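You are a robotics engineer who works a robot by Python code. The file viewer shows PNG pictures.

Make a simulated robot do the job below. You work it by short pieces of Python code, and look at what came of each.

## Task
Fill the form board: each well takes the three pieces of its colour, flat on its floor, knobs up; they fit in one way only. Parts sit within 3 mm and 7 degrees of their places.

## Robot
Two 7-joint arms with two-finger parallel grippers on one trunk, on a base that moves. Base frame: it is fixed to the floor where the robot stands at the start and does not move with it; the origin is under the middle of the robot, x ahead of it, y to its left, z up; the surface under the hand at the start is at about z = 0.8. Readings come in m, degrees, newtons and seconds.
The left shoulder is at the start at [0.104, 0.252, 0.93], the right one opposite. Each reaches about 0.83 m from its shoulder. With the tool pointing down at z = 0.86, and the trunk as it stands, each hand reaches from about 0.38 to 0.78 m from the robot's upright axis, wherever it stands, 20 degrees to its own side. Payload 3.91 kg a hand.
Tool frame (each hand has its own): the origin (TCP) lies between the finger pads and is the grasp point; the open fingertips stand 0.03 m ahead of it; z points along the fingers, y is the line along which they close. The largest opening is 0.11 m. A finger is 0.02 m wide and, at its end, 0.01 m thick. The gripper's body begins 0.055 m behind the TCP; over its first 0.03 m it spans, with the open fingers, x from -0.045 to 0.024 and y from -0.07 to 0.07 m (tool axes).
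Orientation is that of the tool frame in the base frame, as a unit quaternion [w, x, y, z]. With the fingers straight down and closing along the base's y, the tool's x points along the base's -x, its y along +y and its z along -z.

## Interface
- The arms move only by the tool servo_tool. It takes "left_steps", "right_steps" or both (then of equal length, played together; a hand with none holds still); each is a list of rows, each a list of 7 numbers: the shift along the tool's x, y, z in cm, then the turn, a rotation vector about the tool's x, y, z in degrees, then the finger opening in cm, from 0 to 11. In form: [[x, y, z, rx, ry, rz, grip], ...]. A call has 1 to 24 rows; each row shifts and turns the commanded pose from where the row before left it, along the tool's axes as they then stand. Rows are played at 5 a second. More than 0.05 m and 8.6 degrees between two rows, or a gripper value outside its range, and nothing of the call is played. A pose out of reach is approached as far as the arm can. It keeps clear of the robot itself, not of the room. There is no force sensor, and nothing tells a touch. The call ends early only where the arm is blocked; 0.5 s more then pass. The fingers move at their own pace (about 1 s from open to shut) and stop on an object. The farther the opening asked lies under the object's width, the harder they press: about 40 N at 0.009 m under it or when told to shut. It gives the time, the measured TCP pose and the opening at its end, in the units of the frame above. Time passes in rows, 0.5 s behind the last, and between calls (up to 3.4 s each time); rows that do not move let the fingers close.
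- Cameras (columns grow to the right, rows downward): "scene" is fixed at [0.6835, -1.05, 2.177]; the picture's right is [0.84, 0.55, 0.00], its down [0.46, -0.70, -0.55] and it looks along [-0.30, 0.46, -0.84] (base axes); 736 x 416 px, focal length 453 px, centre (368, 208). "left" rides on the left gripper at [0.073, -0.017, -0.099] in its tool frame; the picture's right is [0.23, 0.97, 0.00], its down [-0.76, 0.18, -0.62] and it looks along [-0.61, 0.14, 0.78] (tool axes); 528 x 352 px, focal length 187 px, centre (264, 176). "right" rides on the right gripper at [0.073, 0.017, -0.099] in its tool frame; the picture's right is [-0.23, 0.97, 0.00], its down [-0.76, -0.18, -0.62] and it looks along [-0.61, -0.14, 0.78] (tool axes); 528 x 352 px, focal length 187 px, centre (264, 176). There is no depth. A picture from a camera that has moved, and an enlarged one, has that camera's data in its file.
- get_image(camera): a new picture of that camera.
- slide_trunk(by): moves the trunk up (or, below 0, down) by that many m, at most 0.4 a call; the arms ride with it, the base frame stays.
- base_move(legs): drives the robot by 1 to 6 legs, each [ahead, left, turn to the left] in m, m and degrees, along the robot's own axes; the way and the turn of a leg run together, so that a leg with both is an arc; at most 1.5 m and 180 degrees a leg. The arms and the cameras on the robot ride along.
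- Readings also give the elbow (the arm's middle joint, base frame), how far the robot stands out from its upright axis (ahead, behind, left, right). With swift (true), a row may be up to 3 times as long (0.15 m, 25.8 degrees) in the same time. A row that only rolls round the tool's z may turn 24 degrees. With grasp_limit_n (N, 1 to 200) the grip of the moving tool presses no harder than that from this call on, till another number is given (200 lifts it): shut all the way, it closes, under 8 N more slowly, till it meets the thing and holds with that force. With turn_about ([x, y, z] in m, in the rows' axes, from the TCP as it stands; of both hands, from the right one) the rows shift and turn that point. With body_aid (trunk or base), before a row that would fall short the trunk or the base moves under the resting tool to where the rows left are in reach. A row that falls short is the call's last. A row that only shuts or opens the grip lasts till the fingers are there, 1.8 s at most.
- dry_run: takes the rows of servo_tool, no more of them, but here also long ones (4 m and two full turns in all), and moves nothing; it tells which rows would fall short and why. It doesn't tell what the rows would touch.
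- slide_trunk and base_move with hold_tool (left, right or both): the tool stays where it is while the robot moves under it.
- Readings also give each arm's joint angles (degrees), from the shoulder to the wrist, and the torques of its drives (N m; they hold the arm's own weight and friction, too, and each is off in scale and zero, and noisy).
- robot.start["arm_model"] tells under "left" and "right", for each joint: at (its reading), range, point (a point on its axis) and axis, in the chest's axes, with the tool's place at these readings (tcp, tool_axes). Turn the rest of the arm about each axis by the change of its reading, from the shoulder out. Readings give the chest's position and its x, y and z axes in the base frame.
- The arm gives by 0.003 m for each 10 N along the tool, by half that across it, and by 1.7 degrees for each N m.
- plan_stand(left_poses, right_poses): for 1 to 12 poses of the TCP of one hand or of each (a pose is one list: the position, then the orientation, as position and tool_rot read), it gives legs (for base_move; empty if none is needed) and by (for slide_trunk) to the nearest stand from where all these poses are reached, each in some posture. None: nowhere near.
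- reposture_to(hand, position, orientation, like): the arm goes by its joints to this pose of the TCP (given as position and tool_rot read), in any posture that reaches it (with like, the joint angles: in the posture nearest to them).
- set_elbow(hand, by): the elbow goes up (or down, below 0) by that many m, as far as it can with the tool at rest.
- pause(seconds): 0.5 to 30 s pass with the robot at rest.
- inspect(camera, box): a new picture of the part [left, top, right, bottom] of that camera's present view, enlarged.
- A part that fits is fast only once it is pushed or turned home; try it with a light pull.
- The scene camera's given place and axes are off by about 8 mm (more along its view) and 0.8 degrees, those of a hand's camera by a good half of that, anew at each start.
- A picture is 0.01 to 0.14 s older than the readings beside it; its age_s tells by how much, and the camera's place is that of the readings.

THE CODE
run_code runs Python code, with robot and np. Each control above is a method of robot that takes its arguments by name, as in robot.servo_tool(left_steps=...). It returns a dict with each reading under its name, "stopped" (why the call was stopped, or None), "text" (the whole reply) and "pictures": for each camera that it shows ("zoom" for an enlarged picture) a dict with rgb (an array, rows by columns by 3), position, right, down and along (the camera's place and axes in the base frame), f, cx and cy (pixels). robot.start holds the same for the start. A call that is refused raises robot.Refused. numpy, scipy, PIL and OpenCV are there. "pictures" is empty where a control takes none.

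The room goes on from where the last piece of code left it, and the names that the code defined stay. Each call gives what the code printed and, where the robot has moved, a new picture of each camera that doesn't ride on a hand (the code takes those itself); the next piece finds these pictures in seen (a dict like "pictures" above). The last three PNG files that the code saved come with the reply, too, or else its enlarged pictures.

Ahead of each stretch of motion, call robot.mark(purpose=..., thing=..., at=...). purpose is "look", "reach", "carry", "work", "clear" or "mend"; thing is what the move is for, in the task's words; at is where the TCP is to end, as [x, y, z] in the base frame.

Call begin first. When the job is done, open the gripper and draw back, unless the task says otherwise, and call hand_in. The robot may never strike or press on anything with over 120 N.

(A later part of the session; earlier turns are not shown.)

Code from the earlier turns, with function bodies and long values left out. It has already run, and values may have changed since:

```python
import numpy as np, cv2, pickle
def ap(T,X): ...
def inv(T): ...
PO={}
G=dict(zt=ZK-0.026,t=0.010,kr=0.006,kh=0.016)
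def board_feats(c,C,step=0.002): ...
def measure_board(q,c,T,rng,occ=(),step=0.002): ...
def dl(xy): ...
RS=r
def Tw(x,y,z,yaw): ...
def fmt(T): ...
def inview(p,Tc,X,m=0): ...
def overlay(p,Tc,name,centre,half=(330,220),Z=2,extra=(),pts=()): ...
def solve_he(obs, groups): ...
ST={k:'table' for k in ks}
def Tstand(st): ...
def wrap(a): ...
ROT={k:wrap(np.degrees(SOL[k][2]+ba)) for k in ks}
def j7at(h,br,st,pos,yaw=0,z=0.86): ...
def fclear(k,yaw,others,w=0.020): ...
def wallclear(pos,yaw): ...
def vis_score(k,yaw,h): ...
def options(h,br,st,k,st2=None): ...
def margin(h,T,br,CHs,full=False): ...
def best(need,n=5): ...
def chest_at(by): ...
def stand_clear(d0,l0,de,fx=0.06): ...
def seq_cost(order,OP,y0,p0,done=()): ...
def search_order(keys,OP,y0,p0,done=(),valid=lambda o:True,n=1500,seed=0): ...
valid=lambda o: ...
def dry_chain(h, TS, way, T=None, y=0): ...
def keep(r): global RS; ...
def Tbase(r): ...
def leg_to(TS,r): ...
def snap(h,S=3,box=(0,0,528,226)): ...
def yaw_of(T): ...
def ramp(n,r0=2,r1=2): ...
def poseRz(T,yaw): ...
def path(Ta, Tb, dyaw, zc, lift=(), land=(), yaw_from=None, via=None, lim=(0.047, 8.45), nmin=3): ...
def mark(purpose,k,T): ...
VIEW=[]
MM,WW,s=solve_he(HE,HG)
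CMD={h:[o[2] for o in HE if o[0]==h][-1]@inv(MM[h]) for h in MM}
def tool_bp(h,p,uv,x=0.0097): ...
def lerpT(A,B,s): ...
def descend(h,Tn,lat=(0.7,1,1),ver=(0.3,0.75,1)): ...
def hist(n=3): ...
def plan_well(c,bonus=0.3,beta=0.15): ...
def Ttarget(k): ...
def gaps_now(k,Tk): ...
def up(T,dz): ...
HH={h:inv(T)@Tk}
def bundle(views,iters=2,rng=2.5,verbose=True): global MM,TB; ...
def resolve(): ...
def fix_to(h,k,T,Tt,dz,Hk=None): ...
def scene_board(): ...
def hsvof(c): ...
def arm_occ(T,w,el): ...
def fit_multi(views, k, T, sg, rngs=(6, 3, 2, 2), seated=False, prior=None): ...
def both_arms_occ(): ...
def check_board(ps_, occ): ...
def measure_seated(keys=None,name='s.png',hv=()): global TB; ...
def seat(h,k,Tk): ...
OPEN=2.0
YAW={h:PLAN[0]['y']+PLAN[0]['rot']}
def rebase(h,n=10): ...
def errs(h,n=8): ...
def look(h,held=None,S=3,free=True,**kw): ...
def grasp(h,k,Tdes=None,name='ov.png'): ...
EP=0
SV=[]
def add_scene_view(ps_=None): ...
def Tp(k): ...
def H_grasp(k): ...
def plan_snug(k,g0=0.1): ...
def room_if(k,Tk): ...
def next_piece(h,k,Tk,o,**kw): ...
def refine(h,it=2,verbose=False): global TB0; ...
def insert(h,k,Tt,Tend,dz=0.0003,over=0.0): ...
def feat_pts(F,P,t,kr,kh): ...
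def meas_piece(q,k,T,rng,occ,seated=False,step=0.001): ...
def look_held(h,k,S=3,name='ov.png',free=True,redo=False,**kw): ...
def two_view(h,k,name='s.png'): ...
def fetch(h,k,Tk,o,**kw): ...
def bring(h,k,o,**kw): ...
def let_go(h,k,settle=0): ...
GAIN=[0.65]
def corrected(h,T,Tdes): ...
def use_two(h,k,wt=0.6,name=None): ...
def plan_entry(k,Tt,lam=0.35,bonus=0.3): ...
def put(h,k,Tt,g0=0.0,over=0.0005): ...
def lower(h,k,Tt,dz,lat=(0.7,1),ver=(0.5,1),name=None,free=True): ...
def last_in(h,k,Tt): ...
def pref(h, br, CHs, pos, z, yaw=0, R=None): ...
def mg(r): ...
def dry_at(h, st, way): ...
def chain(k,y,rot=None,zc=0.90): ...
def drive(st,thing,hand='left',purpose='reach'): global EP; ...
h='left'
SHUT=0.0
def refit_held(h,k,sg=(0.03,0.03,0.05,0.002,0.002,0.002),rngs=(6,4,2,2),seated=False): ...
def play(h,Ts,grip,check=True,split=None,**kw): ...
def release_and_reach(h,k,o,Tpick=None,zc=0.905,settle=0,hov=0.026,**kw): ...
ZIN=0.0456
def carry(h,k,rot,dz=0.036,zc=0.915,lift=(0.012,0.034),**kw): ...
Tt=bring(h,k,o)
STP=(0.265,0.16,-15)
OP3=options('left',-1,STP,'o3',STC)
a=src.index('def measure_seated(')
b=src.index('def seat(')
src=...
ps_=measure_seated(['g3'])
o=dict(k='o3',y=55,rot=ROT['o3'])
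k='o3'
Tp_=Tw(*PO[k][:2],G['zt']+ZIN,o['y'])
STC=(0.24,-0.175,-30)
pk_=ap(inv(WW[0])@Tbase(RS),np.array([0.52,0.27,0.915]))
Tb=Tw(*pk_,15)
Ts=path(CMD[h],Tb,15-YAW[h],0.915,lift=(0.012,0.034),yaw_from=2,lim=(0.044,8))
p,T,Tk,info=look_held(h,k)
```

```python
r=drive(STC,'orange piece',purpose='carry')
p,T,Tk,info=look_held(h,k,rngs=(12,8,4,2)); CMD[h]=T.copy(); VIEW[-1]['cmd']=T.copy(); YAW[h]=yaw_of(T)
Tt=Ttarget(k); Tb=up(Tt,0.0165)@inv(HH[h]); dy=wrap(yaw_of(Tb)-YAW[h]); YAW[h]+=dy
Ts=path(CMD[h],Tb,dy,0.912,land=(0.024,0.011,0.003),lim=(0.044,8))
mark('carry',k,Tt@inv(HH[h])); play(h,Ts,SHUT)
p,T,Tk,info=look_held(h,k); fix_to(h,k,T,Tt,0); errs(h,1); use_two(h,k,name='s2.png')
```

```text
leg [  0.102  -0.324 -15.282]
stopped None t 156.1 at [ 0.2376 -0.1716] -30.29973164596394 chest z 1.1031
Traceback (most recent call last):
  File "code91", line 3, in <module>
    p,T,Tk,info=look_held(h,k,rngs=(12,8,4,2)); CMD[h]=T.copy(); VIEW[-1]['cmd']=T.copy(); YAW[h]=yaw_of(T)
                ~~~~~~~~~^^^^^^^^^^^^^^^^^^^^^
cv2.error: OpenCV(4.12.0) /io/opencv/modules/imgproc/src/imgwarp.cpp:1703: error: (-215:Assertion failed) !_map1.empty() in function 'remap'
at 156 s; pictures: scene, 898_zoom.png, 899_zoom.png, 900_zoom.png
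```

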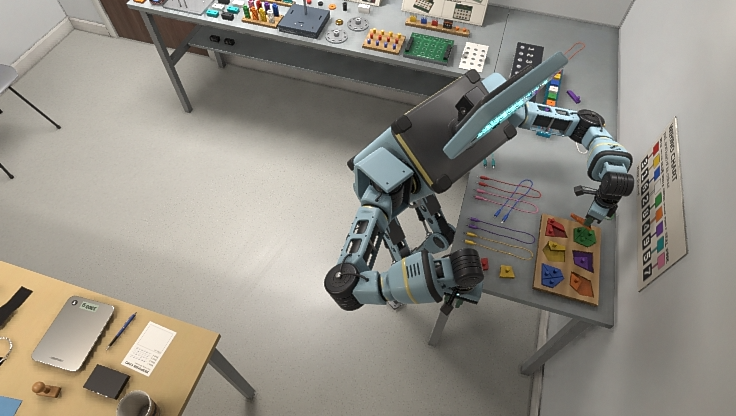

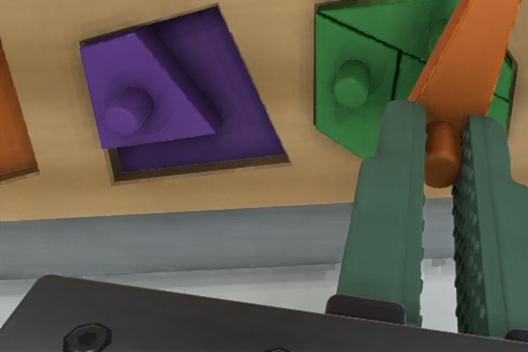

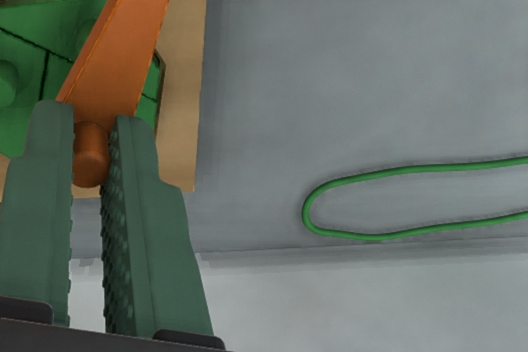

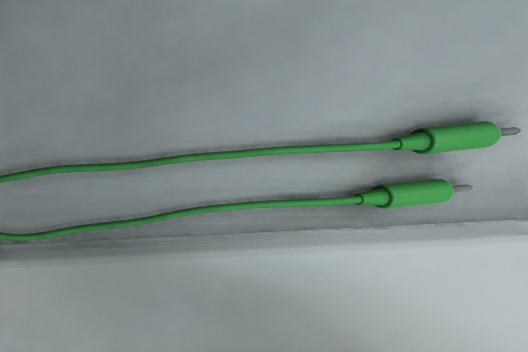

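```python
import inspect as _insp
names=[n for n,v in globals().items() if callable(v) and hasattr(v,'__code__')]
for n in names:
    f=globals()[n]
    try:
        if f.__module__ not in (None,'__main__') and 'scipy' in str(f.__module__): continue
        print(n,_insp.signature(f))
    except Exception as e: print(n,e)
import dis
dis.dis(measure_board)
```

```text
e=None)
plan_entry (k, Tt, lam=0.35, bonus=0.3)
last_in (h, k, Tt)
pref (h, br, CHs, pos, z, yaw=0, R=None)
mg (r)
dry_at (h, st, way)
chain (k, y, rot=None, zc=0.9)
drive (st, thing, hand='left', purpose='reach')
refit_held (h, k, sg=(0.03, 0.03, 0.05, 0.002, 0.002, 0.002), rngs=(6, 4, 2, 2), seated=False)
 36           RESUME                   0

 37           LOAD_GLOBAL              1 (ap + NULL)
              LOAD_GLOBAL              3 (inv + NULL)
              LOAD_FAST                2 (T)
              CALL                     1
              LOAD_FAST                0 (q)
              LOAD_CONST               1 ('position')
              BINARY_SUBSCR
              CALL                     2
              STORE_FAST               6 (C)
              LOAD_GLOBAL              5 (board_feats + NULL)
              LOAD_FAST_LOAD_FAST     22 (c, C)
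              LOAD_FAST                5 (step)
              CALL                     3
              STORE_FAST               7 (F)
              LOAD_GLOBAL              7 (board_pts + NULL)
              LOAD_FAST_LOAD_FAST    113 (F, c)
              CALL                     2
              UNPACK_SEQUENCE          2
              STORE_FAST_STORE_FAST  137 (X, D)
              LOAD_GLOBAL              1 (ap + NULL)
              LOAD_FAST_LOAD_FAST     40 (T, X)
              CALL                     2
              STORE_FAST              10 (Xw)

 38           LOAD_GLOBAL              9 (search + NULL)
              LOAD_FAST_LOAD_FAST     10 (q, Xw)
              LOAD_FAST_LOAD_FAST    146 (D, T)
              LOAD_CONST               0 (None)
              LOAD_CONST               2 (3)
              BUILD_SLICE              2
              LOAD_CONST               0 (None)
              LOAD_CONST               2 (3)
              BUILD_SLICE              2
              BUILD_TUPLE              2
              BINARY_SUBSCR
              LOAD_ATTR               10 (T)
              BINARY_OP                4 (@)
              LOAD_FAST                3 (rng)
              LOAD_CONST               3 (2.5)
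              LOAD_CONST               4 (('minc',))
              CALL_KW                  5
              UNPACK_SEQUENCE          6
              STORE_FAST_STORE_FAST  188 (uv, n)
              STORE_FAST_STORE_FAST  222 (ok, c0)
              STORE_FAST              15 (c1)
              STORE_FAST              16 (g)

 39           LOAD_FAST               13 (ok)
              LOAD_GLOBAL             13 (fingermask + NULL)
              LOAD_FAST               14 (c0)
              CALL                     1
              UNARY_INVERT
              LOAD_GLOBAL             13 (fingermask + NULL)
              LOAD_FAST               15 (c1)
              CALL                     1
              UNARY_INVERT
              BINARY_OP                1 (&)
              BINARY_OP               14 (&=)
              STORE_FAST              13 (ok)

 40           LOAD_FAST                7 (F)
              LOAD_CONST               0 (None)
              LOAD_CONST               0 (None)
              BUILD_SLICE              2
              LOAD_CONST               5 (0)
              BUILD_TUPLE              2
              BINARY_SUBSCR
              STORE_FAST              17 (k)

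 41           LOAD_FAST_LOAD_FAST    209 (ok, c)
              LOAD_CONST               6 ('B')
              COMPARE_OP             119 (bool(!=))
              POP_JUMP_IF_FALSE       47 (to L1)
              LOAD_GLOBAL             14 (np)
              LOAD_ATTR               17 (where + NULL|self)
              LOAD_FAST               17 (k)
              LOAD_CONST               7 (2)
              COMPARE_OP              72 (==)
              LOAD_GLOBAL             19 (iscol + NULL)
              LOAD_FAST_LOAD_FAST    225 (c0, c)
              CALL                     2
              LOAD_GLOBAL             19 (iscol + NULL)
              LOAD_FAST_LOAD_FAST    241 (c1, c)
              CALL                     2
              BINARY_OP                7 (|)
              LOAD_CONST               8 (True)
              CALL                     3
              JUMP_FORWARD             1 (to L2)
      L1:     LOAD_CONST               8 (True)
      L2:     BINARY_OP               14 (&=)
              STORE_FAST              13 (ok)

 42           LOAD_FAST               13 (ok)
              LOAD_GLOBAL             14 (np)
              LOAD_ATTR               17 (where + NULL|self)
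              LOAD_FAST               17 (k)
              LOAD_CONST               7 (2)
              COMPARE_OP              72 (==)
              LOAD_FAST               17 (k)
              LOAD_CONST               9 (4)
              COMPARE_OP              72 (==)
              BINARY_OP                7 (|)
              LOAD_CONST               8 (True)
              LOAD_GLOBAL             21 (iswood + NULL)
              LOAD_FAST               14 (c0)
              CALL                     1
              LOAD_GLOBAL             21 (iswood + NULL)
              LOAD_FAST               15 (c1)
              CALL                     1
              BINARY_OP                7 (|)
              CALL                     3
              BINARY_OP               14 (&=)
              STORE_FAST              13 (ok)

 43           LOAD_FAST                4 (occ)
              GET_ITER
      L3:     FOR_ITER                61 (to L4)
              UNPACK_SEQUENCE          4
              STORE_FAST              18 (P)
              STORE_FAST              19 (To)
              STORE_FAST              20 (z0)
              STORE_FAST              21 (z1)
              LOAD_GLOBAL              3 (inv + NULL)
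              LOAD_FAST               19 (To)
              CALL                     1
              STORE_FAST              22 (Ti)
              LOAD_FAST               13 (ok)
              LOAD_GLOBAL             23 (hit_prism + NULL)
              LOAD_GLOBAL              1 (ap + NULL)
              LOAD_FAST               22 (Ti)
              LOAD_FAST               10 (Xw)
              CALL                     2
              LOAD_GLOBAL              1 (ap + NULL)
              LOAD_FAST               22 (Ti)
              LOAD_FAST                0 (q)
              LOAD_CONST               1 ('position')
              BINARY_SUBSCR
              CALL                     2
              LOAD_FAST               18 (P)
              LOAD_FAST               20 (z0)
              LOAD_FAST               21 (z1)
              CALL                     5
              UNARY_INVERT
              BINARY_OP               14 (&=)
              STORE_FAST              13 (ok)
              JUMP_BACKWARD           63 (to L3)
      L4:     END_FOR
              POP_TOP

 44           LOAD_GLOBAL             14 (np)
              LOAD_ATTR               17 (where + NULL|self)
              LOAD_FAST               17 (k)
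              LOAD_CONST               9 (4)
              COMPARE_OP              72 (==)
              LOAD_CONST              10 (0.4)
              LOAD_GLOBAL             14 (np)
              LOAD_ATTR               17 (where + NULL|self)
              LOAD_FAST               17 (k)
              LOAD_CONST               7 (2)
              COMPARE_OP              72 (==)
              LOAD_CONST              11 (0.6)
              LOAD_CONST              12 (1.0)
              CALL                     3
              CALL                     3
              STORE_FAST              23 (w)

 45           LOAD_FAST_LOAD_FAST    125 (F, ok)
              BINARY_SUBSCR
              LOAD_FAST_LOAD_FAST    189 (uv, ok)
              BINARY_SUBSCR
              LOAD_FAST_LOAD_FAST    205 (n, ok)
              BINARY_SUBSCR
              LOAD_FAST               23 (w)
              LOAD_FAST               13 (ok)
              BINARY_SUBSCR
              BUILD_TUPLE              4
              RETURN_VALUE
at 156 s; pictures: none, as the robot has not moved
```

```python
s=''
for n in names:
    f=globals()[n]
    try:
        if 'scipy' in str(f.__module__): continue
        s+=f"{n}{_insp.signature(f)}; "
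    except Exception as e: print(n,e)
print(s)
_mb0=measure_board
def measure_board(q,c,T,rng,occ=(),step=0.002):
    C=ap(inv(T),q['position'])
    F=board_feats(c,C,step)
    if len(F)==0:
        return F,np.zeros((0,2)),np.zeros((0,2)),np.zeros(0)
    return _mb0(q,c,T,rng,occ,step)
print(len(VIEW),VIEW[-1].keys())
```

```text
save(p, name, scale=1); ray(p, u, v); bp(p, u, v, z); proj(p, X); mosaic(cam, box, S=6, base=None); ortho(p, c, size, z, res=0.0005, ang=0); opx(X, c, size, res, ang=0); oinv(q, c, size, res, ang=0); grid(im, step=50); R2(a); area(P); ccw(P); normals(P); offset(P, d); camR(p); corr(p, c); z3(P, z); hit_prism(X, C, P, z0, z1, eps=0.0002); circ(r, n=16); search(p, X, T, rng, minc=6, sig=0.8, pick='near'); iscol(c, k, tol=None); piece_feats(P, t, kr, kh, C, step=0.0015); feat_pts(F, P, t, kr, kh); Tz(x, y, z, a); ap(T, X); inv(T); relift(xy, z0, z1, p={'position': array([ 0.6835, -1.05  ,  2.177 ]), 'right': array([0.8366, 0.5478, 0.    ]), 'down': array([ 0.4582, -0.6999, -0.5479]), 'along': array([-0.3001,  0.4584, -0.8366]), 'rgb': array([[[204, 198, 182],
        [150, 143, 130],
        [ 92,  86,  77],
        ...,
        [164, 163, 159],
        [165, 163, 160],
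        [165, 164, 161]],

       [[212, 204, 187],
        [214, 206, 192],
        [220, 213, 201],
        ...,
        [164, 163, 159],
        [165, 163, 160],
        [166, 163, 161]],

       [[207, 198, 182],
        [210, 201, 186],
        [215, 205, 192],
        ...,
        [166, 164, 160],
        [165, 163, 159],
        [166, 163, 161]],

       ...,

       [[110, 106,  98],
        [112, 108, 100],
        [113, 110, 101],
        ...,
        [167, 163, 156],
        [167, 162, 155],
        [167, 163, 155]],

       [[110, 106,  98],
        [112, 108, 100],
        [113, 110, 101],
        ...,
        [167, 164, 156],
        [167, 162, 155],
        [167, 162, 155]],

       [[109, 105,  96],
        [109, 105,  96],
        [113, 108, 101],
        ...,
        [168, 164, 157],
        [167, 163, 155],
        [166, 162, 155]]], shape=(1980, 1320, 3), dtype=uint8), 'f': 2717.3999999999996, 'cx': -312.5, 'cy': 1187.5}); draw_piece(im, p, P, T, t=0.01, kr=0.006, kh=0.016, col=(255, 255, 255), th=1); f(im, p, P, T, t=0.01, kr=0.006, kh=0.016, col=(255, 255, 255), th=1); remap_s(xy, z0, z1); fingermask(c); measure_piece(q, k, T, rng, P=None, step=0.0015); pack(); unpack(x); gn(f, x, iters=4, n0=0, c=1.5, h=1e-06); inside(P, X, m=0); board_feats(c, C, step=0.002); board_pts(F, c); iswood(c); measure_board(q, c, T, rng, occ=(), step=0.002); packb(); unpackb(x); place(k, p); wallgap(c, P); sep(P, Qq); cands(k); relax(c, ps, wi=1.0); bpx(X); quat(R); q2R(q); Rz(a); pose7(p, R); dl(xy); xy(d, l); sym(uR, uL); aty(u, v, y); tri(obs); Tof(r, h); fres(h, c, hw, tip=0.03, hy=0.055); dry_to(h, p, R=array([[-1.,  0.,  0.],
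       [ 0.,  1.,  0.],
       [ 0.,  0., -1.]]), T=None); show(r); Tcam(p); fitcam(p, c0, keys, rngs=(6, 3, 2), board=True); rows_via(T, poses, g=3); Tw(x, y, z, yaw); Tchest(r); seedq(h, br); Ry(a); boxd(X, lo, hi); bodyd(X); iks(h, Tc, br, n=72); margin(h, T, br, CHs, full=False); stand_clear(d0, l0, de, fx=0.06); stand_m(st); se3(v); lg(T); fmt(T); setcam(p, T); mnom(h); tool_read(r, h, p); box2(x0, x1, y0, y1); grip_occ(T, w); piece_occ(k, T, m=0.0008); visible(Xw, C, occ); meas_piece(q, k, T, rng, occ, seated=False, step=0.001); Tp(k); projT(p, Tc, X); inview(p, Tc, X, m=0); static_meas(p, Tc, rng, occ, use_board=True, use_table=True, rmax=0.45); locate(p, h, Tt, w, held=None, rngs=(12, 8, 4, 2.5, 2), sp=0.003, sr=0.3, **kw); fit_piece(p, Tc, k, T, occ, sg, rngs=(10, 6, 3, 2, 2), seated=False); overlay(p, Tc, name, centre, half=(330, 220), Z=2, extra=(), pts=()); solve_he(obs, groups); Tstand(st); wrap(a); j7at(h, br, st, pos, yaw=0, z=0.86); fclear(k, yaw, others, w=0.02); wallclear(pos, yaw); vis_score(k, yaw, h); options(h, br, st, k, st2=None); best(need, n=5); chest_at(by); seq_cost(order, OP, y0, p0, done=()); search_order(keys, OP, y0, p0, done=(), valid=<function <lambda> at 0x7f426a2225c0>, n=1500, seed=0); valid(o); dry_chain(h, TS, way, T=None, y=0); keep(r); Tbase(r); leg_to(TS, r); snap(h, S=3, box=(0, 0, 528, 226)); yaw_of(T); ramp(n, r0=2, r1=2); poseRz(T, yaw); path(Ta, Tb, dyaw, zc, lift=(), land=(), yaw_from=None, yl=0, yr=1.3, via=None, lim=(0.048, 8.55), nmin=3); play(h, Ts, grip, check=True, split=None, **kw); mark(purpose, k, T); look(h, held=None, S=3, free=True, **kw); tool_bp(h, p, uv, x=0.0097); corrected(h, T, Tdes); lerpT(A, B, s); descend(h, Tn, lat=(0.7, 1, 1), ver=(0.3, 0.75, 1)); hist(n=3); plan_well(c, bonus=0.3, beta=0.15); Ttarget(k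); gaps_now(k, Tk); up(T, dz); look_held(h, k, S=3, name='ov.png', free=True, redo=False, **kw); bundle(views, iters=2, rng=2.5, verbose=True); resolve(); fix_to(h, k, T, Tt, dz, Hk=None); scene_board(); hsvof(c); arm_occ(T, w, el); fit_multi(views, k, T, sg, rngs=(6, 3, 2, 2), seated=False, prior=None); both_arms_occ(); check_board(ps_, occ); measure_seated(keys=None, name='s.png', hv=()); seat(h, k, Tk); release_and_reach(h, k, o, Tpick=None, zc=0.905, settle=0, hov=0.026, **kw); rebase(h, n=10); errs(h, n=8); grasp(h, k, Tdes=None, name='ov.png'); carry(h, k, rot, dz=0.036, zc=0.915, lift=(0.012, 0.034), **kw); add_scene_view(ps_=None); lower(h, k, Tt, dz, lat=(0.7, 1), ver=(0.5, 1), name=None, free=True); H_grasp(k); plan_snug(k, g0=0.1); room_if(k, Tk); next_piece(h, k, Tk, o, **kw); refine(h, it=2, verbose=False); insert(h, k, Tt, Tend, dz=0.0003, over=0.0); two_view(h, k, name='s.png'); let_go(h, k, settle=0); fetch(h, k, Tk, o, **kw); bring(h, k, o, **kw); put(h, k, Tt, g0=0.0, over=0.0005); use_two(h, k, wt=0.6, name=None); plan_entry(k, Tt, lam=0.35, bonus=0.3); last_in(h, k, Tt); pref(h, br, CHs, pos, z, yaw=0, R=None); mg(r); dry_at(h, st, way); chain(k, y, rot=None, zc=0.9); drive(st, thing, hand='left', purpose='reach'); refit_held(h, k, sg=(0.03, 0.03, 0.05, 0.002, 0.002, 0.002), rngs=(6, 4, 2, 2), seated=False); 
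57 dict_keys(['h', 'p', 'T', 'Cam', 'Tr', 'w', 'held', 'ST', 'SP', 'cmd', 'n', 't', 'free', 'ep', 'q', 'tq'])
at 156 s; pictures: none, as the robot has not moved
```

```python
print(h,k,VIEW[-1]['t'],VIEW[-1]['ep'],EP)
p,T,Tk,info=look_held(h,k,rngs=(12,8,4,2)); print(fmt(T), fmt(CMD[h]))
```

```text
left o3 152.6 2 3
  look n=577 res=0.15 inl=0.93 | vs reading mm [ 0.   -0.38 -0.24] deg [-0.03 -0.01  0.  ]
  in hand change mm [ 0.02 -0.12  0.03] deg [-0.08 -0.05 -0.15] n 162 res 0.31 inl 0.91 gaps {'wall': -171.28, 'o1': 144.87, 'z': [61.02, 61.41]} tq [15.13, 2.63, 9.01, 1.54]
mm [847.9   42.87 915.81] deg [  -0.38 -179.9     0.07] mm [847.92  43.02 914.94] deg [  -0.37 -179.88    0.18]
at 156 s; pictures: ov.png
```

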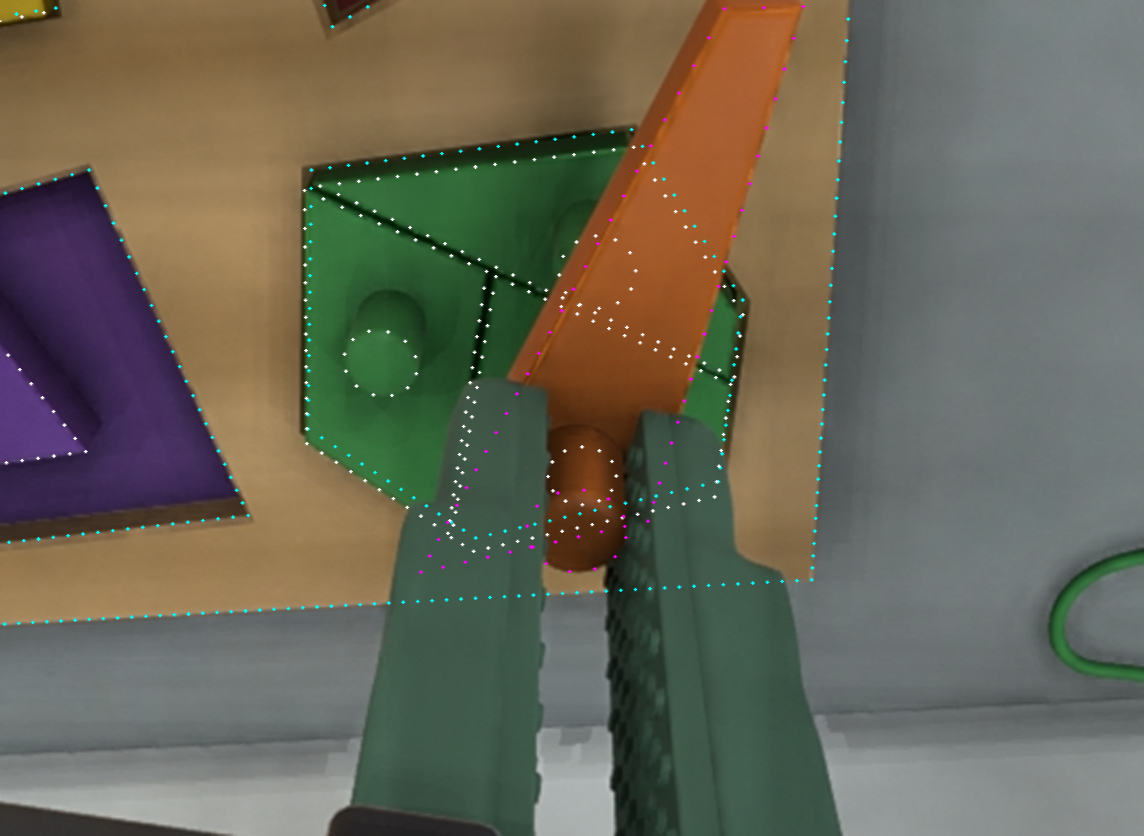

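```python
CMD[h]=T.copy(); VIEW[-1]['cmd']=T.copy(); YAW[h]=yaw_of(T)
Tt=Ttarget(k); Tb=up(Tt,0.0165)@inv(HH[h]); dy=wrap(yaw_of(Tb)-YAW[h])
print(YAW[h],dy,fmt(Tb),dl(Tb[:2,3]), gaps_now(k,Tt), fclear(k,yaw_of(Tb),['o1']), wallclear(Tb[:2,3],yaw_of(Tb)))
Ts=path(CMD[h],Tb,dy,0.912,land=(0.024,0.011,0.003),lim=(0.044,8))
for T_ in Ts: print(np.round(dl(T_[:2,3]),3),round(T_[2,3],4),round(yaw_of(T_),1),np.round(wallclear(T_[:2,3],yaw_of(T_)),3))
print(RS.keys())
```

```text
plan o3 wall {'o2': 0.7, 'o3': 0.67} between {'o2o1': 1.13, 'o3o1': 1.36, 'o3o2': 0.96}
-0.23953527121417562 0.8032126516155813 mm [ 935.98 -126.27  871.05] deg [   0.88 -179.69   -0.29] [ 0.8609 -0.3884] {'wall': 0.67, 'o1': 1.36, 'z': [0.0, 0.0]} 0.017326610491886683 0.047025637056079206
[ 0.827 -0.211] 0.9137 -0.2 0.081
[ 0.832 -0.239] 0.9124 -0.0 0.076
[ 0.84  -0.277] 0.912 0.1 0.068
[ 0.847 -0.316] 0.9105 0.2 0.061
[ 0.854 -0.354] 0.9049 0.4 0.054
[ 0.859 -0.38 ] 0.8981 0.5 0.049
[ 0.861 -0.388] 0.895 0.6 0.047
[ 0.861 -0.388] 0.882 0.6 0.047
[ 0.861 -0.388] 0.874 0.6 0.047
[ 0.861 -0.388] 0.871 0.6 0.047
dict_keys(['stopped', 'text', 'time_s', 'left_position', 'left_tool_rot', 'left_width', 'left_joint angles', 'left_joint torques', 'left_elbow', 'right_position', 'right_tool_rot', 'right_width', 'right_joint angles', 'right_joint torques', 'right_elbow', 'trunk travel left (down, up)', 'robot x, y, heading', 'stands out', 'chest position', 'chest axes', 'pictures'])
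at 156 s; pictures: none, as the robot has not moved
```

```python
YAW[h]+=dy
mark('carry',k,Tt@inv(HH[h])); play(h,Ts,SHUT)
p,T,Tk,info=look_held(h,k); fix_to(h,k,T,Tt,0); errs(h,1); use_two(h,k,name='s2.png')
```

```text
left 10 rows t=158.3 w=0.0103 j=[108  14 -71  58  72 -97  55] el=[0.734, 0.1068, 1.0337] chest z 1.105
  look n=443 res=0.19 inl=0.84 | vs reading mm [-0.08 -0.39  0.69] deg [ 0.1  -0.01  0.01]
  in hand change mm [-0.07  0.01  0.03] deg [-0.04 -0.02  0.07] n 161 res 0.27 inl 0.93 gaps {'wall': 0.76, 'o1': 0.16, 'z': [15.33, 15.55]} tq [20.52, 0.78, 7.13, 2.56]
  off target mm [ 0.24 -1.52 15.38] yaw -0.26 tilt [-0.23 -0.02]
   t=158.3 free actual-cmd mm [ 0.4  -1.49 -1.15] deg [-0.12  0.15 -0.33]
  two views [162, 165] [0.21, 0.15] mm [-0.03 -0.15  0.49] deg [0.   0.   0.03] {'wall': 0.6, 'o1': 0.05, 'z': [15.82, 16.04]}
at 158 s; pictures: scene, ov.png, s2.png
```

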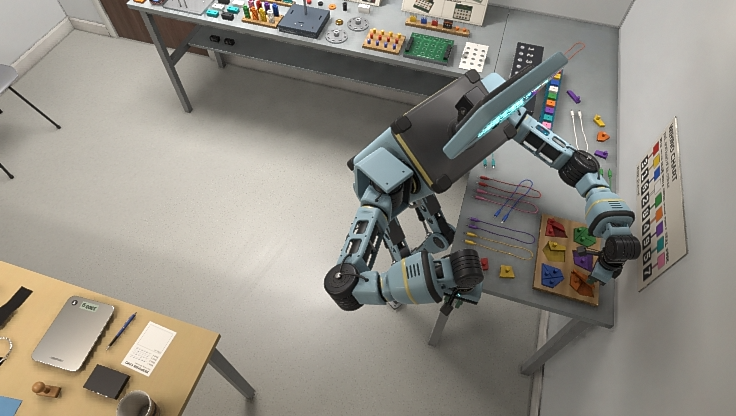

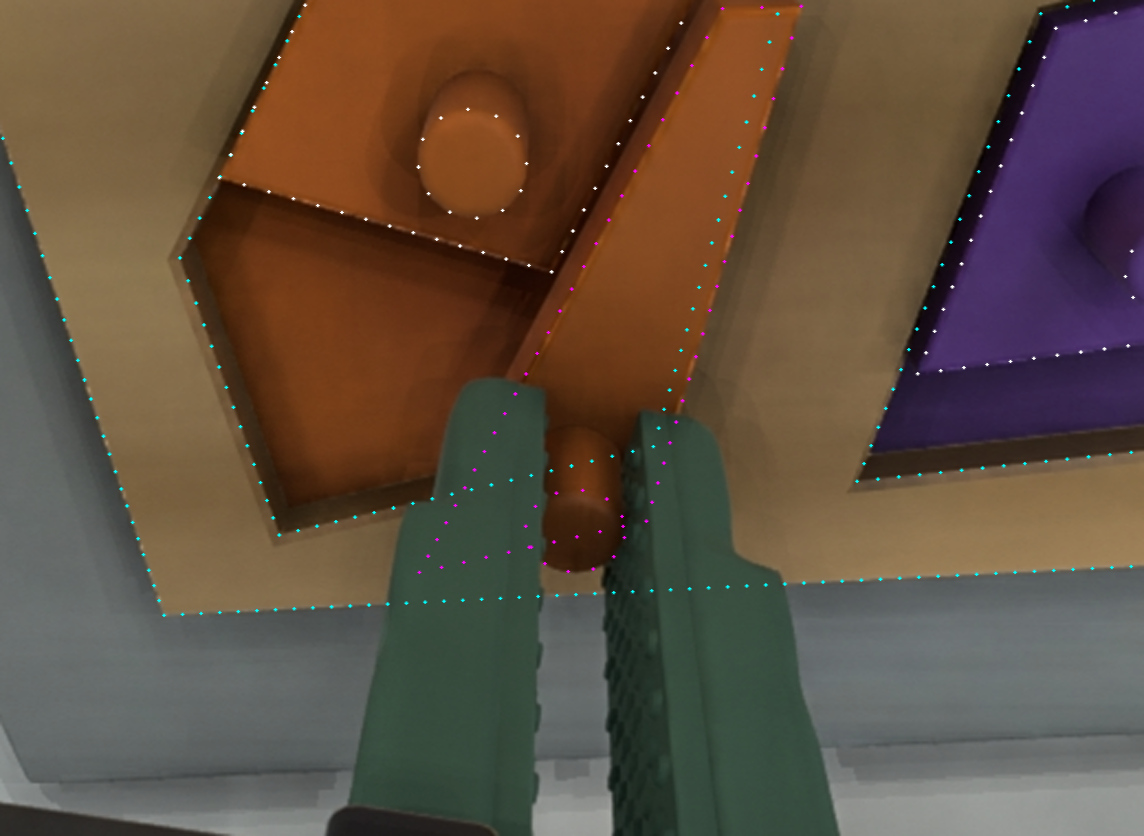

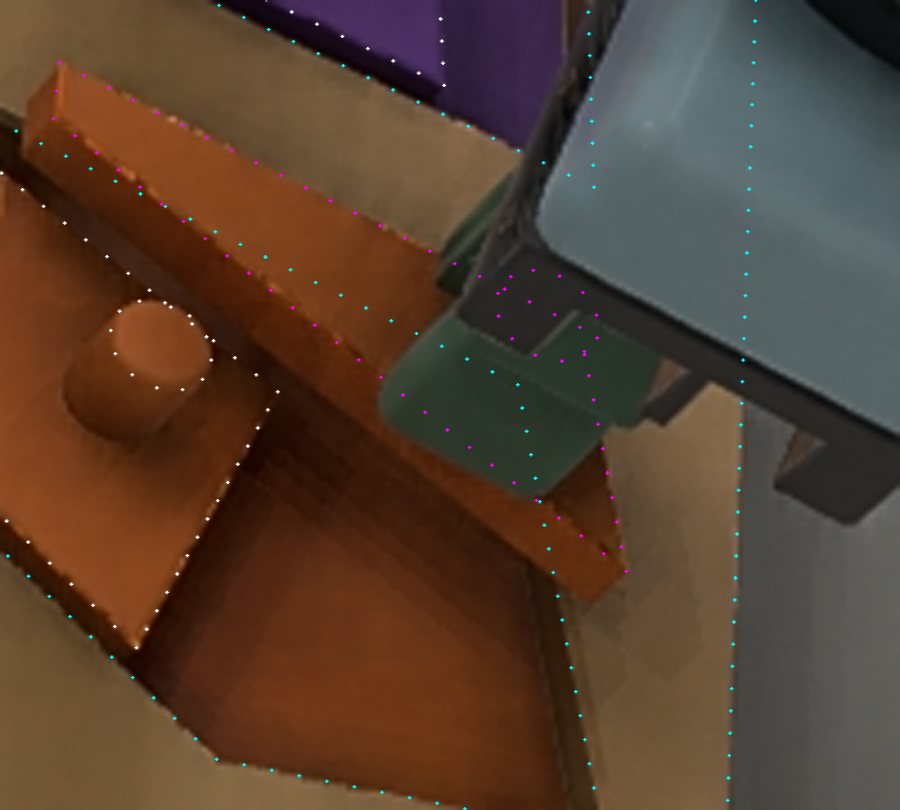

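```python
p,T,Tk=put(h,k,Tt)
```

```text
snug o3 from nominal [0.67 0.63] -0.00 deg room left 0.85
  entry gaps {'wall': 0.85, 'o1': 1.28, 'z': [0.0, 0.0]}
  off target mm [ 0.12 -1.29 15.68] yaw -0.05 tilt [-0.23 -0.02]
  off target mm [-0.5  -2.71 15.68] yaw -0.16 tilt [-0.23 -0.02]
  left 6 rows t=159.7 w=0.0103 j=[106  15 -71  58  71 -96  55] el=[0.7328, 0.1082, 1.0278] chest z 1.105
  look n=422 res=0.18 inl=0.85 | vs reading mm [ 0.22 -0.54 -0.28] deg [-0.01  0.04 -0.01]
  in hand change mm [ 0.01  0.08 -0.01] deg [-0.   -0.01  0.12] n 106 res 0.35 inl 0.77 gaps {'wall': -0.06, 'o1': 1.83, 'z': [0.58, 0.84]} tq [19.95, 1.85, 7.1, 1.86]
  off target mm [-0.41 -0.44  0.66] yaw 0.36 tilt [-0.34 -0.15]
   t=159.7 touch actual-cmd mm [-0.19 -1.41 -0.23] deg [-0.27  0.17 -0.08]
  room ({'o2': 0.86}, {'o2o1': 0.95, 'o3o2': 1.24})
at 160 s; pictures: scene, ov.png
```

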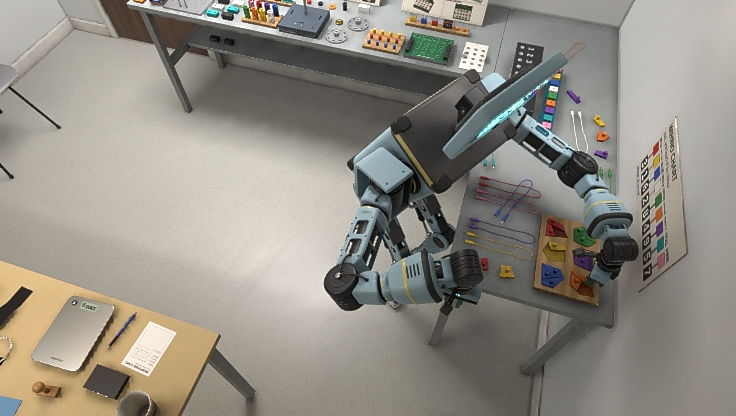

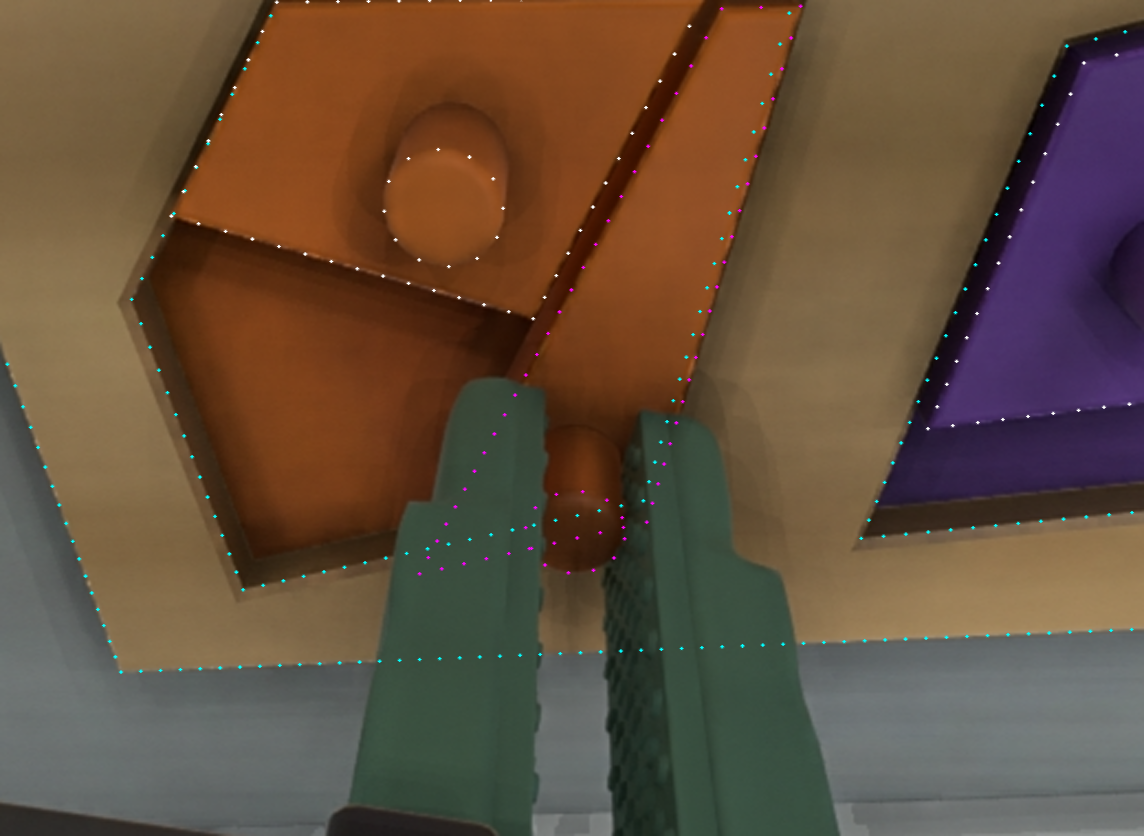

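```python
rem=['o2','p2','p3','y2','y1','r1']
OP={kk:options('left',-1,STC,kk) for kk in rem}
for kk in rem:
    print(kk,ROT[kk] if kk in ROT else None,np.round(dl(Tp(kk)[:2,3]),3))
    for o in OP[kk]: print('   ',{a:(round(float(b),3) if np.isscalar(b) else b) for a,b in o.items()})
print(list(ST.keys()), YAW)
```

```text
o2 99.3428163354996 [0.895 0.309]
Traceback (most recent call last):
  File "code99", line 5, in <module>
    for o in OP[kk]: print('   ',{a:(round(float(b),3) if np.isscalar(b) else b) for a,b in o.items()})
                                           ~~~~~^^^
ValueError: could not convert string to float: 'o2'
at 160 s; pictures: none, as the robot has not moved
```

```python
for kk in rem:
    print(kk,round(ROT[kk],1),np.round(dl(Tp(kk)[:2,3]),3))
    for o in OP[kk]: print('   ',{a:(b if isinstance(b,str) else np.round(b,3).tolist()) for a,b in o.items()})
print(list(ST.keys()), YAW)
```

```text
wc': 0.125, 'vs': 0.538}
    {'k': 'y1', 'y': -245, 'rot': 181.416, 'j': -142.219, 'j2': 15.388, 'wc': 0.124, 'vs': 0.538}
    {'k': 'y1', 'y': -240, 'rot': 181.416, 'j': -137.219, 'j2': 20.388, 'wc': 0.123, 'vs': 0.567}
    {'k': 'y1', 'y': -235, 'rot': 181.416, 'j': -132.219, 'j2': 25.388, 'wc': 0.122, 'vs': 0.567}
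    {'k': 'y1', 'y': -230, 'rot': 181.416, 'j': -127.219, 'j2': 30.388, 'wc': 0.123, 'vs': 0.567}
    {'k': 'y1', 'y': -225, 'rot': 181.416, 'j': -122.219, 'j2': 35.388, 'wc': 0.124, 'vs': 0.538}
    {'k': 'y1', 'y': -220, 'rot': 181.416, 'j': -117.219, 'j2': 40.388, 'wc': 0.125, 'vs': 0.513}
    {'k': 'y1', 'y': -215, 'rot': 181.416, 'j': -112.219, 'j2': 45.388, 'wc': 0.127, 'vs': 0.577}
    {'k': 'y1', 'y': -210, 'rot': 181.416, 'j': -107.219, 'j2': 50.388, 'wc': 0.13, 'vs': 0.587}
    {'k': 'y1', 'y': -205, 'rot': 181.416, 'j': -102.219, 'j2': 55.388, 'wc': 0.133, 'vs': 0.577}
    {'k': 'y1', 'y': -200, 'rot': 181.416, 'j': -97.219, 'j2': 60.388, 'wc': 0.136, 'vs': 0.558}
    {'k': 'y1', 'y': -195, 'rot': 181.416, 'j': -92.219, 'j2': 65.388, 'wc': 0.14, 'vs': 0.558}
    {'k': 'y1', 'y': -190, 'rot': 181.416, 'j': -87.219, 'j2': 70.388, 'wc': 0.144, 'vs': 0.519}
    {'k': 'y1', 'y': -185, 'rot': 181.416, 'j': -82.219, 'j2': 75.388, 'wc': 0.144, 'vs': 0.425}
    {'k': 'y1', 'y': -180, 'rot': 181.416, 'j': -77.219, 'j2': 80.388, 'wc': 0.145, 'vs': 0.438}
    {'k': 'y1', 'y': -175, 'rot': 181.416, 'j': -72.219, 'j2': 85.388, 'wc': 0.146, 'vs': 0.462}
    {'k': 'y1', 'y': -170, 'rot': 181.416, 'j': -67.219, 'j2': 90.388, 'wc': 0.148, 'vs': 0.471}
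    {'k': 'y1', 'y': -165, 'rot': 181.416, 'j': -62.219, 'j2': 95.388, 'wc': 0.15, 'vs': 0.462}
    {'k': 'y1', 'y': -160, 'rot': 181.416, 'j': -57.219, 'j2': 100.388, 'wc': 0.148, 'vs': 0.462}
    {'k': 'y1', 'y': -155, 'rot': 181.416, 'j': -52.219, 'j2': 105.388, 'wc': 0.146, 'vs': 0.471}
    {'k': 'y1', 'y': -150, 'rot': 181.416, 'j': -47.219, 'j2': 110.388, 'wc': 0.145, 'vs': 0.476}
    {'k': 'y1', 'y': -145, 'rot': 181.416, 'j': -42.219, 'j2': 115.388, 'wc': 0.144, 'vs': 0.464}
    {'k': 'y1', 'y': -140, 'rot': 181.416, 'j': -37.219, 'j2': 120.388, 'wc': 0.144, 'vs': 0.51}
    {'k': 'y1', 'y': -135, 'rot': 181.416, 'j': -32.219, 'j2': 125.388, 'wc': 0.14, 'vs': 0.51}
    {'k': 'y1', 'y': -130, 'rot': 181.416, 'j': -27.219, 'j2': 130.388, 'wc': 0.136, 'vs': 0.519}
    {'k': 'y1', 'y': -125, 'rot': 181.416, 'j': -22.219, 'j2': 135.388, 'wc': 0.133, 'vs': 0.529}
    {'k': 'y1', 'y': -120, 'rot': 181.416, 'j': -17.219, 'j2': 140.388, 'wc': 0.13, 'vs': 0.538}
    {'k': 'y1', 'y': -115, 'rot': 181.416, 'j': -12.219, 'j2': 145.388, 'wc': 0.127, 'vs': 0.538}
    {'k': 'y1', 'y': -50, 'rot': -178.584, 'j': 52.781, 'j2': -149.612, 'wc': 0.123, 'vs': 0.433}
    {'k': 'y1', 'y': -45, 'rot': -178.584, 'j': 57.781, 'j2': -144.612, 'wc': 0.117, 'vs': 0.442}
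    {'k': 'y1', 'y': -40, 'rot': -178.584, 'j': 62.781, 'j2': -139.612, 'wc': 0.111, 'vs': 0.49}
    {'k': 'y1', 'y': -35, 'rot': -178.584, 'j': 67.781, 'j2': -134.612, 'wc': 0.106, 'vs': 0.51}
    {'k': 'y1', 'y': -30, 'rot': -178.584, 'j': 72.781, 'j2': -129.612, 'wc': 0.101, 'vs': 0.519}
    {'k': 'y1', 'y': -25, 'rot': -178.584, 'j': 77.781, 'j2': -124.612, 'wc': 0.098, 'vs': 0.538}
    {'k': 'y1', 'y': -20, 'rot': -178.584, 'j': 82.781, 'j2': -119.612, 'wc': 0.095, 'vs': 0.529}
    {'k': 'y1', 'y': -15, 'rot': -178.584, 'j': 87.781, 'j2': -114.612, 'wc': 0.093, 'vs': 0.529}
    {'k': 'y1', 'y': -10, 'rot': -178.584, 'j': 92.781, 'j2': -109.612, 'wc': 0.091, 'vs': 0.44}
    {'k': 'y1', 'y': -5, 'rot': -178.584, 'j': 97.781, 'j2': -104.612, 'wc': 0.091, 'vs': 0.452}
    {'k': 'y1', 'y': 0, 'rot': -178.584, 'j': 102.781, 'j2': -99.612, 'wc': 0.091, 'vs': 0.471}
    {'k': 'y1', 'y': 5, 'rot': -178.584, 'j': 107.781, 'j2': -94.612, 'wc': 0.092, 'vs': 0.471}
    {'k': 'y1', 'y': 10, 'rot': -178.584, 'j': 112.781, 'j2': -89.612, 'wc': 0.094, 'vs': 0.481}
    {'k': 'y1', 'y': 15, 'rot': -178.584, 'j': 117.781, 'j2': -84.612, 'wc': 0.097, 'vs': 0.49}
    {'k': 'y1', 'y': 20, 'rot': -178.584, 'j': 122.781, 'j2': -79.612, 'wc': 0.094, 'vs': 0.49}
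    {'k': 'y1', 'y': 25, 'rot': -178.584, 'j': 127.781, 'j2': -74.612, 'wc': 0.092, 'vs': 0.5}
    {'k': 'y1', 'y': 30, 'rot': -178.584, 'j': 132.781, 'j2': -69.612, 'wc': 0.091, 'vs': 0.51}
    {'k': 'y1', 'y': 35, 'rot': -178.584, 'j': 137.781, 'j2': -64.612, 'wc': 0.091, 'vs': 0.493}
    {'k': 'y1', 'y': 40, 'rot': -178.584, 'j': 142.781, 'j2': -59.612, 'wc': 0.091, 'vs': 0.479}
    {'k': 'y1', 'y': 45, 'rot': -178.584, 'j': 147.781, 'j2': -54.612, 'wc': 0.093, 'vs': 0.519}
r1 -93.1 [ 0.525 -0.424]
    {'k': 'r1', 'y': -135, 'rot': -93.075, 'j': -19.9, 'j2': -148.538, 'wc': 0.131, 'vs': 0.449}
    {'k': 'r1', 'y': -130, 'rot': -93.075, 'j': -14.9, 'j2': -143.538, 'wc': 0.125, 'vs': 0.4}
    {'k': 'r1', 'y': -125, 'rot': -93.075, 'j': -9.9, 'j2': -138.538, 'wc': 0.119, 'vs': 0.388}
    {'k': 'r1', 'y': -120, 'rot': -93.075, 'j': -4.9, 'j2': -133.538, 'wc': 0.114, 'vs': 0.469}
    {'k': 'r1', 'y': -115, 'rot': -93.075, 'j': 0.1, 'j2': -128.538, 'wc': 0.11, 'vs': 0.439}
    {'k': 'r1', 'y': -110, 'rot': -93.075, 'j': 5.1, 'j2': -123.538, 'wc': 0.106, 'vs': 0.418}
    {'k': 'r1', 'y': -105, 'rot': -93.075, 'j': 10.1, 'j2': -118.538, 'wc': 0.103, 'vs': 0.408}
    {'k': 'r1', 'y': -100, 'rot': -93.075, 'j': 15.1, 'j2': -113.538, 'wc': 0.101, 'vs': 0.396}
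    {'k': 'r1', 'y': -95, 'rot': -93.075, 'j': 20.1, 'j2': -108.538, 'wc': 0.1, 'vs': 0.362}
    {'k': 'r1', 'y': -90, 'rot': -93.075, 'j': 25.1, 'j2': -103.538, 'wc': 0.1, 'vs': 0.269}
    {'k': 'r1', 'y': -85, 'rot': -93.075, 'j': 30.1, 'j2': -98.538, 'wc': 0.1, 'vs': 0.371}
    {'k': 'r1', 'y': -80, 'rot': -93.075, 'j': 35.1, 'j2': -93.538, 'wc': 0.101, 'vs': 0.45}
    {'k': 'r1', 'y': -75, 'rot': -93.075, 'j': 40.1, 'j2': -88.538, 'wc': 0.103, 'vs': 0.352}
    {'k': 'r1', 'y': -70, 'rot': -93.075, 'j': 45.1, 'j2': -83.538, 'wc': 0.105, 'vs': 0.352}
    {'k': 'r1', 'y': -65, 'rot': -93.075, 'j': 50.1, 'j2': -78.538, 'wc': 0.103, 'vs': 0.363}
    {'k': 'r1', 'y': -60, 'rot': -93.075, 'j': 55.1, 'j2': -73.538, 'wc': 0.101, 'vs': 0.374}
    {'k': 'r1', 'y': -55, 'rot': -93.075, 'j': 60.1, 'j2': -68.538, 'wc': 0.1, 'vs': 0.374}
    {'k': 'r1', 'y': -50, 'rot': -93.075, 'j': 65.1, 'j2': -63.538, 'wc': 0.1, 'vs': 0.429}
    {'k': 'r1', 'y': -45, 'rot': -93.075, 'j': 70.1, 'j2': -58.538, 'wc': 0.1, 'vs': 0.478}
    {'k': 'r1', 'y': -40, 'rot': -93.075, 'j': 75.1, 'j2': -53.538, 'wc': 0.101, 'vs': 0.516}
    {'k': 'r1', 'y': -35, 'rot': -93.075, 'j': 80.1, 'j2': -48.538, 'wc': 0.104, 'vs': 0.548}
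    {'k': 'r1', 'y': -30, 'rot': -93.075, 'j': 85.1, 'j2': -43.538, 'wc': 0.107, 'vs': 0.568}
    {'k': 'r1', 'y': -25, 'rot': -93.075, 'j': 90.1, 'j2': -38.538, 'wc': 0.11, 'vs': 0.541}
    {'k': 'r1', 'y': -20, 'rot': -93.075, 'j': 95.1, 'j2': -33.538, 'wc': 0.115, 'vs': 0.573}
    {'k': 'r1', 'y': -15, 'rot': -93.075, 'j': 100.1, 'j2': -28.538, 'wc': 0.12, 'vs': 0.628}
    {'k': 'r1', 'y': -10, 'rot': -93.075, 'j': 105.1, 'j2': -23.538, 'wc': 0.126, 'vs': 0.641}
    {'k': 'r1', 'y': -5, 'rot': -93.075, 'j': 110.1, 'j2': -18.538, 'wc': 0.131, 'vs': 0.652}
    {'k': 'r1', 'y': 0, 'rot': -93.075, 'j': 115.1, 'j2': -13.538, 'wc': 0.131, 'vs': 0.652}
    {'k': 'r1', 'y': 5, 'rot': -93.075, 'j': 120.1, 'j2': -8.538, 'wc': 0.131, 'vs': 0.577}
    {'k': 'r1', 'y': 10, 'rot': -93.075, 'j': 125.1, 'j2': -3.538, 'wc': 0.132, 'vs': 0.577}
    {'k': 'r1', 'y': 15, 'rot': -93.075, 'j': 130.1, 'j2': 1.462, 'wc': 0.134, 'vs': 0.611}
    {'k': 'r1', 'y': 20, 'rot': -93.075, 'j': 135.1, 'j2': 6.462, 'wc': 0.135, 'vs': 0.582}
    {'k': 'r1', 'y': 25, 'rot': -93.075, 'j': 140.1, 'j2': 11.462, 'wc': 0.133, 'vs': 0.538}
    {'k': 'r1', 'y': 30, 'rot': -93.075, 'j': 145.1, 'j2': 16.462, 'wc': 0.132, 'vs': 0.478}
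['r1', 'r2', 'r3', 'y1', 'y2', 'y3', 'g1', 'g2', 'g3', 'b1', 'b2', 'b3', 'o1', 'o2', 'o3', 'p1', 'p2', 'p3'] {'right': np.float64(-218.11737887558886), 'left': np.float64(0.5636773804014057)}
at 160 s; pictures: none, as the robot has not moved
```

```python
print(ST)
for kk in ['o2','p2','p3','y2']:
    print(kk,round(ROT[kk],1),np.round(dl(Tp(kk)[:2,3]),3))
    print('  ',' '.join(f"({o['y']},{o['rot']:.0f}|{o['j']:.0f},{o['j2']:.0f}|{o['wc']*1000:.0f},{o['vs']:.2f})" for o in OP[kk]))
for kk,sib in [('o2',['o1','o3']),('p2',['p1']),('p2',['p1','p3']),('p3',['p1']),('p3',['p1','p2']),('y2',['y3']),('y2',['y3','y1']),('y1',['y3']),('y1',['y3','y2']),('r1',['r2','r3'])]:
    print(kk,sib,' '.join(f"{y}:{fclear(kk,y,sib)*1000:.0f}" for y in range(0,180,10)))
```

```text
{'r1': 'table', 'r2': 'seated', 'r3': 'seated', 'y1': 'table', 'y2': 'table', 'y3': 'seated', 'g1': 'seated', 'g2': 'seated', 'g3': 'seated', 'b1': 'seated', 'b2': 'seated', 'b3': 'seated', 'o1': 'seated', 'o2': 'table', 'o3': 'held', 'p1': 'seated', 'p2': 'table', 'p3': 'table'}
o2 99.3 [0.895 0.309]
   (-135,99|-149,20|-39,0.45) (-130,99|-144,25|-37,0.47) (-125,99|-139,30|-35,0.45) (-120,99|-134,35|-31,0.46) (-115,99|-129,40|-27,0.42) (-110,99|-124,45|-22,0.44) (-105,99|-119,50|-17,0.48) (-100,99|-114,55|-11,0.49) (-95,99|-109,60|-9,0.49) (-90,99|-104,65|-9,0.50) (-85,99|-99,70|-8,0.51) (-80,99|-94,75|-7,0.51) (-75,99|-89,80|-5,0.53) (-70,99|-84,85|-6,0.55) (-65,99|-79,90|-7,0.48) (-60,99|-74,95|-8,0.43) (-55,99|-69,100|-9,0.41) (-50,99|-64,105|-9,0.34) (-45,99|-59,110|-8,0.39) (-40,99|-54,115|-7,0.45) (-35,99|-49,120|-5,0.46) (-30,99|-44,125|-3,0.48) (-25,99|-39,130|0,0.48) (-20,99|-34,135|4,0.49) (-15,99|-29,140|7,0.49) (-10,99|-24,145|12,0.50) (-5,99|-19,150|13,0.51)
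p2 -158.1 [0.902 0.209]
   (-150,202|-148,120|-47,0.23) (-145,202|-143,125|-48,0.21) (-140,202|-138,130|-47,0.19) (-135,202|-133,135|-46,0.19) (-130,202|-128,140|-45,0.19) (-125,202|-123,145|-42,0.22) (-120,202|-118,150|-38,0.27) (-55,-158|-53,-145|-16,0.57) (-50,-158|-48,-140|-16,0.58) (-45,-158|-43,-135|-15,0.59) (-40,-158|-38,-130|-14,0.56) (-35,-158|-33,-125|-12,0.55) (-30,-158|-28,-120|-10,0.53) (-25,-158|-23,-115|-7,0.52) (-20,-158|-18,-110|-4,0.51) (-15,-158|-13,-105|0,0.44) (-10,-158|-8,-100|5,0.46) (-5,-158|-3,-95|5,0.49) (0,-158|2,-90|6,0.51) (5,-158|7,-85|7,0.51) (10,-158|12,-80|9,0.51) (15,-158|17,-75|11,0.49) (20,-158|22,-70|10,0.50) (25,-158|27,-65|8,0.49) (30,-158|32,-60|7,0.49) (35,-158|37,-55|6,0.52) (40,-158|42,-50|5,0.53) (45,-158|47,-45|3,0.44) (50,-158|52,-40|-1,0.43) (55,-158|57,-35|-5,0.50) (60,-158|62,-30|-8,0.52) (65,-158|67,-25|-11,0.51) (70,-158|72,-20|-13,0.52) (75,-158|77,-15|-14,0.53) (80,-158|82,-10|-16,0.54) (85,-158|87,-5|-16,0.52) (90,-158|92,-0|-16,0.51) (95,-158|97,5|-15,0.63) (100,-158|102,10|-14,0.59) (105,-158|107,15|-12,0.43) (110,-158|112,20|-13,0.37) (115,-158|117,25|-15,0.33) (120,-158|122,30|-16,0.29) (125,-158|127,35|-16,0.23) (130,-158|132,40|-16,0.17) (135,-158|137,45|-20,0.17) (140,-158|142,50|-26,0.22) (145,-158|147,55|-31,0.23)
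p3 146.4 [0.782 0.497]
   (-100,146|-146,106|39,0.76) (-95,146|-141,111|35,0.77) (-90,146|-136,116|31,0.76) (-85,146|-131,121|28,0.76) (-80,146|-126,126|26,0.74) (-75,146|-121,131|24,0.73) (-70,146|-116,136|22,0.71) (-65,146|-111,141|21,0.67) (-60,146|-106,146|21,0.66)
y2 -9.2 [0.87  0.401]
   (-115,-9|-146,-37|-2,0.51) (-110,-9|-141,-32|2,0.47) (-105,-9|-136,-27|8,0.41) (-100,-9|-131,-22|14,0.32) (-95,-9|-126,-17|16,0.27) (-90,-9|-121,-12|16,0.24) (-85,-9|-116,-7|16,0.25) (-80,-9|-111,-2|18,0.33) (-75,-9|-106,3|19,0.32) (-70,-9|-101,8|19,0.32) (-65,-9|-96,13|17,0.27) (-60,-9|-91,18|16,0.30) (-55,-9|-86,23|16,0.29) (-50,-9|-81,28|16,0.29) (-45,-9|-76,33|17,0.29) (-40,-9|-71,38|18,0.29) (-35,-9|-66,43|20,0.43) (-30,-9|-61,48|22,0.44) (-25,-9|-56,53|25,0.32) (-20,-9|-51,58|28,0.32) (-15,-9|-46,63|32,0.32) (-10,-9|-41,68|36,0.31) (-5,-9|-36,73|37,0.29) (0,-9|-31,78|38,0.30) (5,-9|-26,83|39,0.32) (10,-9|-21,88|41,0.37) (15,-9|-16,93|42,0.38) (20,-9|-11,98|42,0.41) (25,-9|-6,103|40,0.45) (30,-9|-1,108|39,0.43) (35,-9|4,113|38,0.43) (40,-9|9,118|37,0.40) (45,-9|14,123|35,0.43) (50,-9|19,128|31,0.46) (55,-9|24,133|27,0.43) (60,-9|29,138|24,0.57) (65,-9|34,143|21,0.64) (70,-9|39,148|19,0.65)
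o2 ['o1', 'o3'] 0:5 10:4 20:3 30:2 40:4 50:7 60:9 70:10 80:9 90:8 100:7 110:9 120:11 130:9 140:5 150:3 160:2 170:4
p2 ['p1'] 0:8 10:5 20:3 30:4 40:5 50:6 60:5 70:3 80:4 90:6 100:9 110:12 120:15 130:16 140:16 150:15 160:14 170:11
p2 ['p1', 'p3'] 0:8 10:5 20:3 30:4 40:5 50:6 60:5 70:3 80:4 90:6 100:9 110:12 120:15 130:16 140:14 150:15 160:14 170:11
p3 ['p1'] 0:15 10:15 20:16 30:18 40:22 50:25 60:27 70:28 80:27 90:25 100:22 110:18 120:16 130:15 140:15 150:16 160:17 170:16
p3 ['p1', 'p2'] 0:15 10:15 20:16 30:18 40:22 50:24 60:20 70:17 80:15 90:14 100:15 110:16 120:16 130:15 140:14 150:15 160:16 170:16
y2 ['y3'] 0:2 10:2 20:4 30:8 40:11 50:13 60:14 70:14 80:14 90:12 100:10 110:6 120:3 130:1 140:2 150:4 160:4 170:3
y2 ['y3', 'y1'] 0:2 10:2 20:4 30:8 40:11 50:13 60:12 70:12 80:12 90:12 100:10 110:6 120:3 130:1 140:2 150:4 160:4 170:3
y1 ['y3'] 0:13 10:10 20:8 30:9 40:10 50:11 60:10 70:9 80:8 90:10 100:13 110:16 120:19 130:21 140:21 150:21 160:19 170:16
y1 ['y3', 'y2'] 0:13 10:10 20:8 30:9 40:10 50:11 60:10 70:9 80:8 90:10 100:13 110:13 120:12 130:12 140:14 150:17 160:19 170:16
r1 ['r2', 'r3'] 0:9 10:11 20:13 30:14 40:14 50:12 60:11 70:8 80:4 90:1 100:1 110:2 120:3 130:3 140:2 150:1 160:2 170:5
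at 160 s; pictures: none, as the robot has not moved
```

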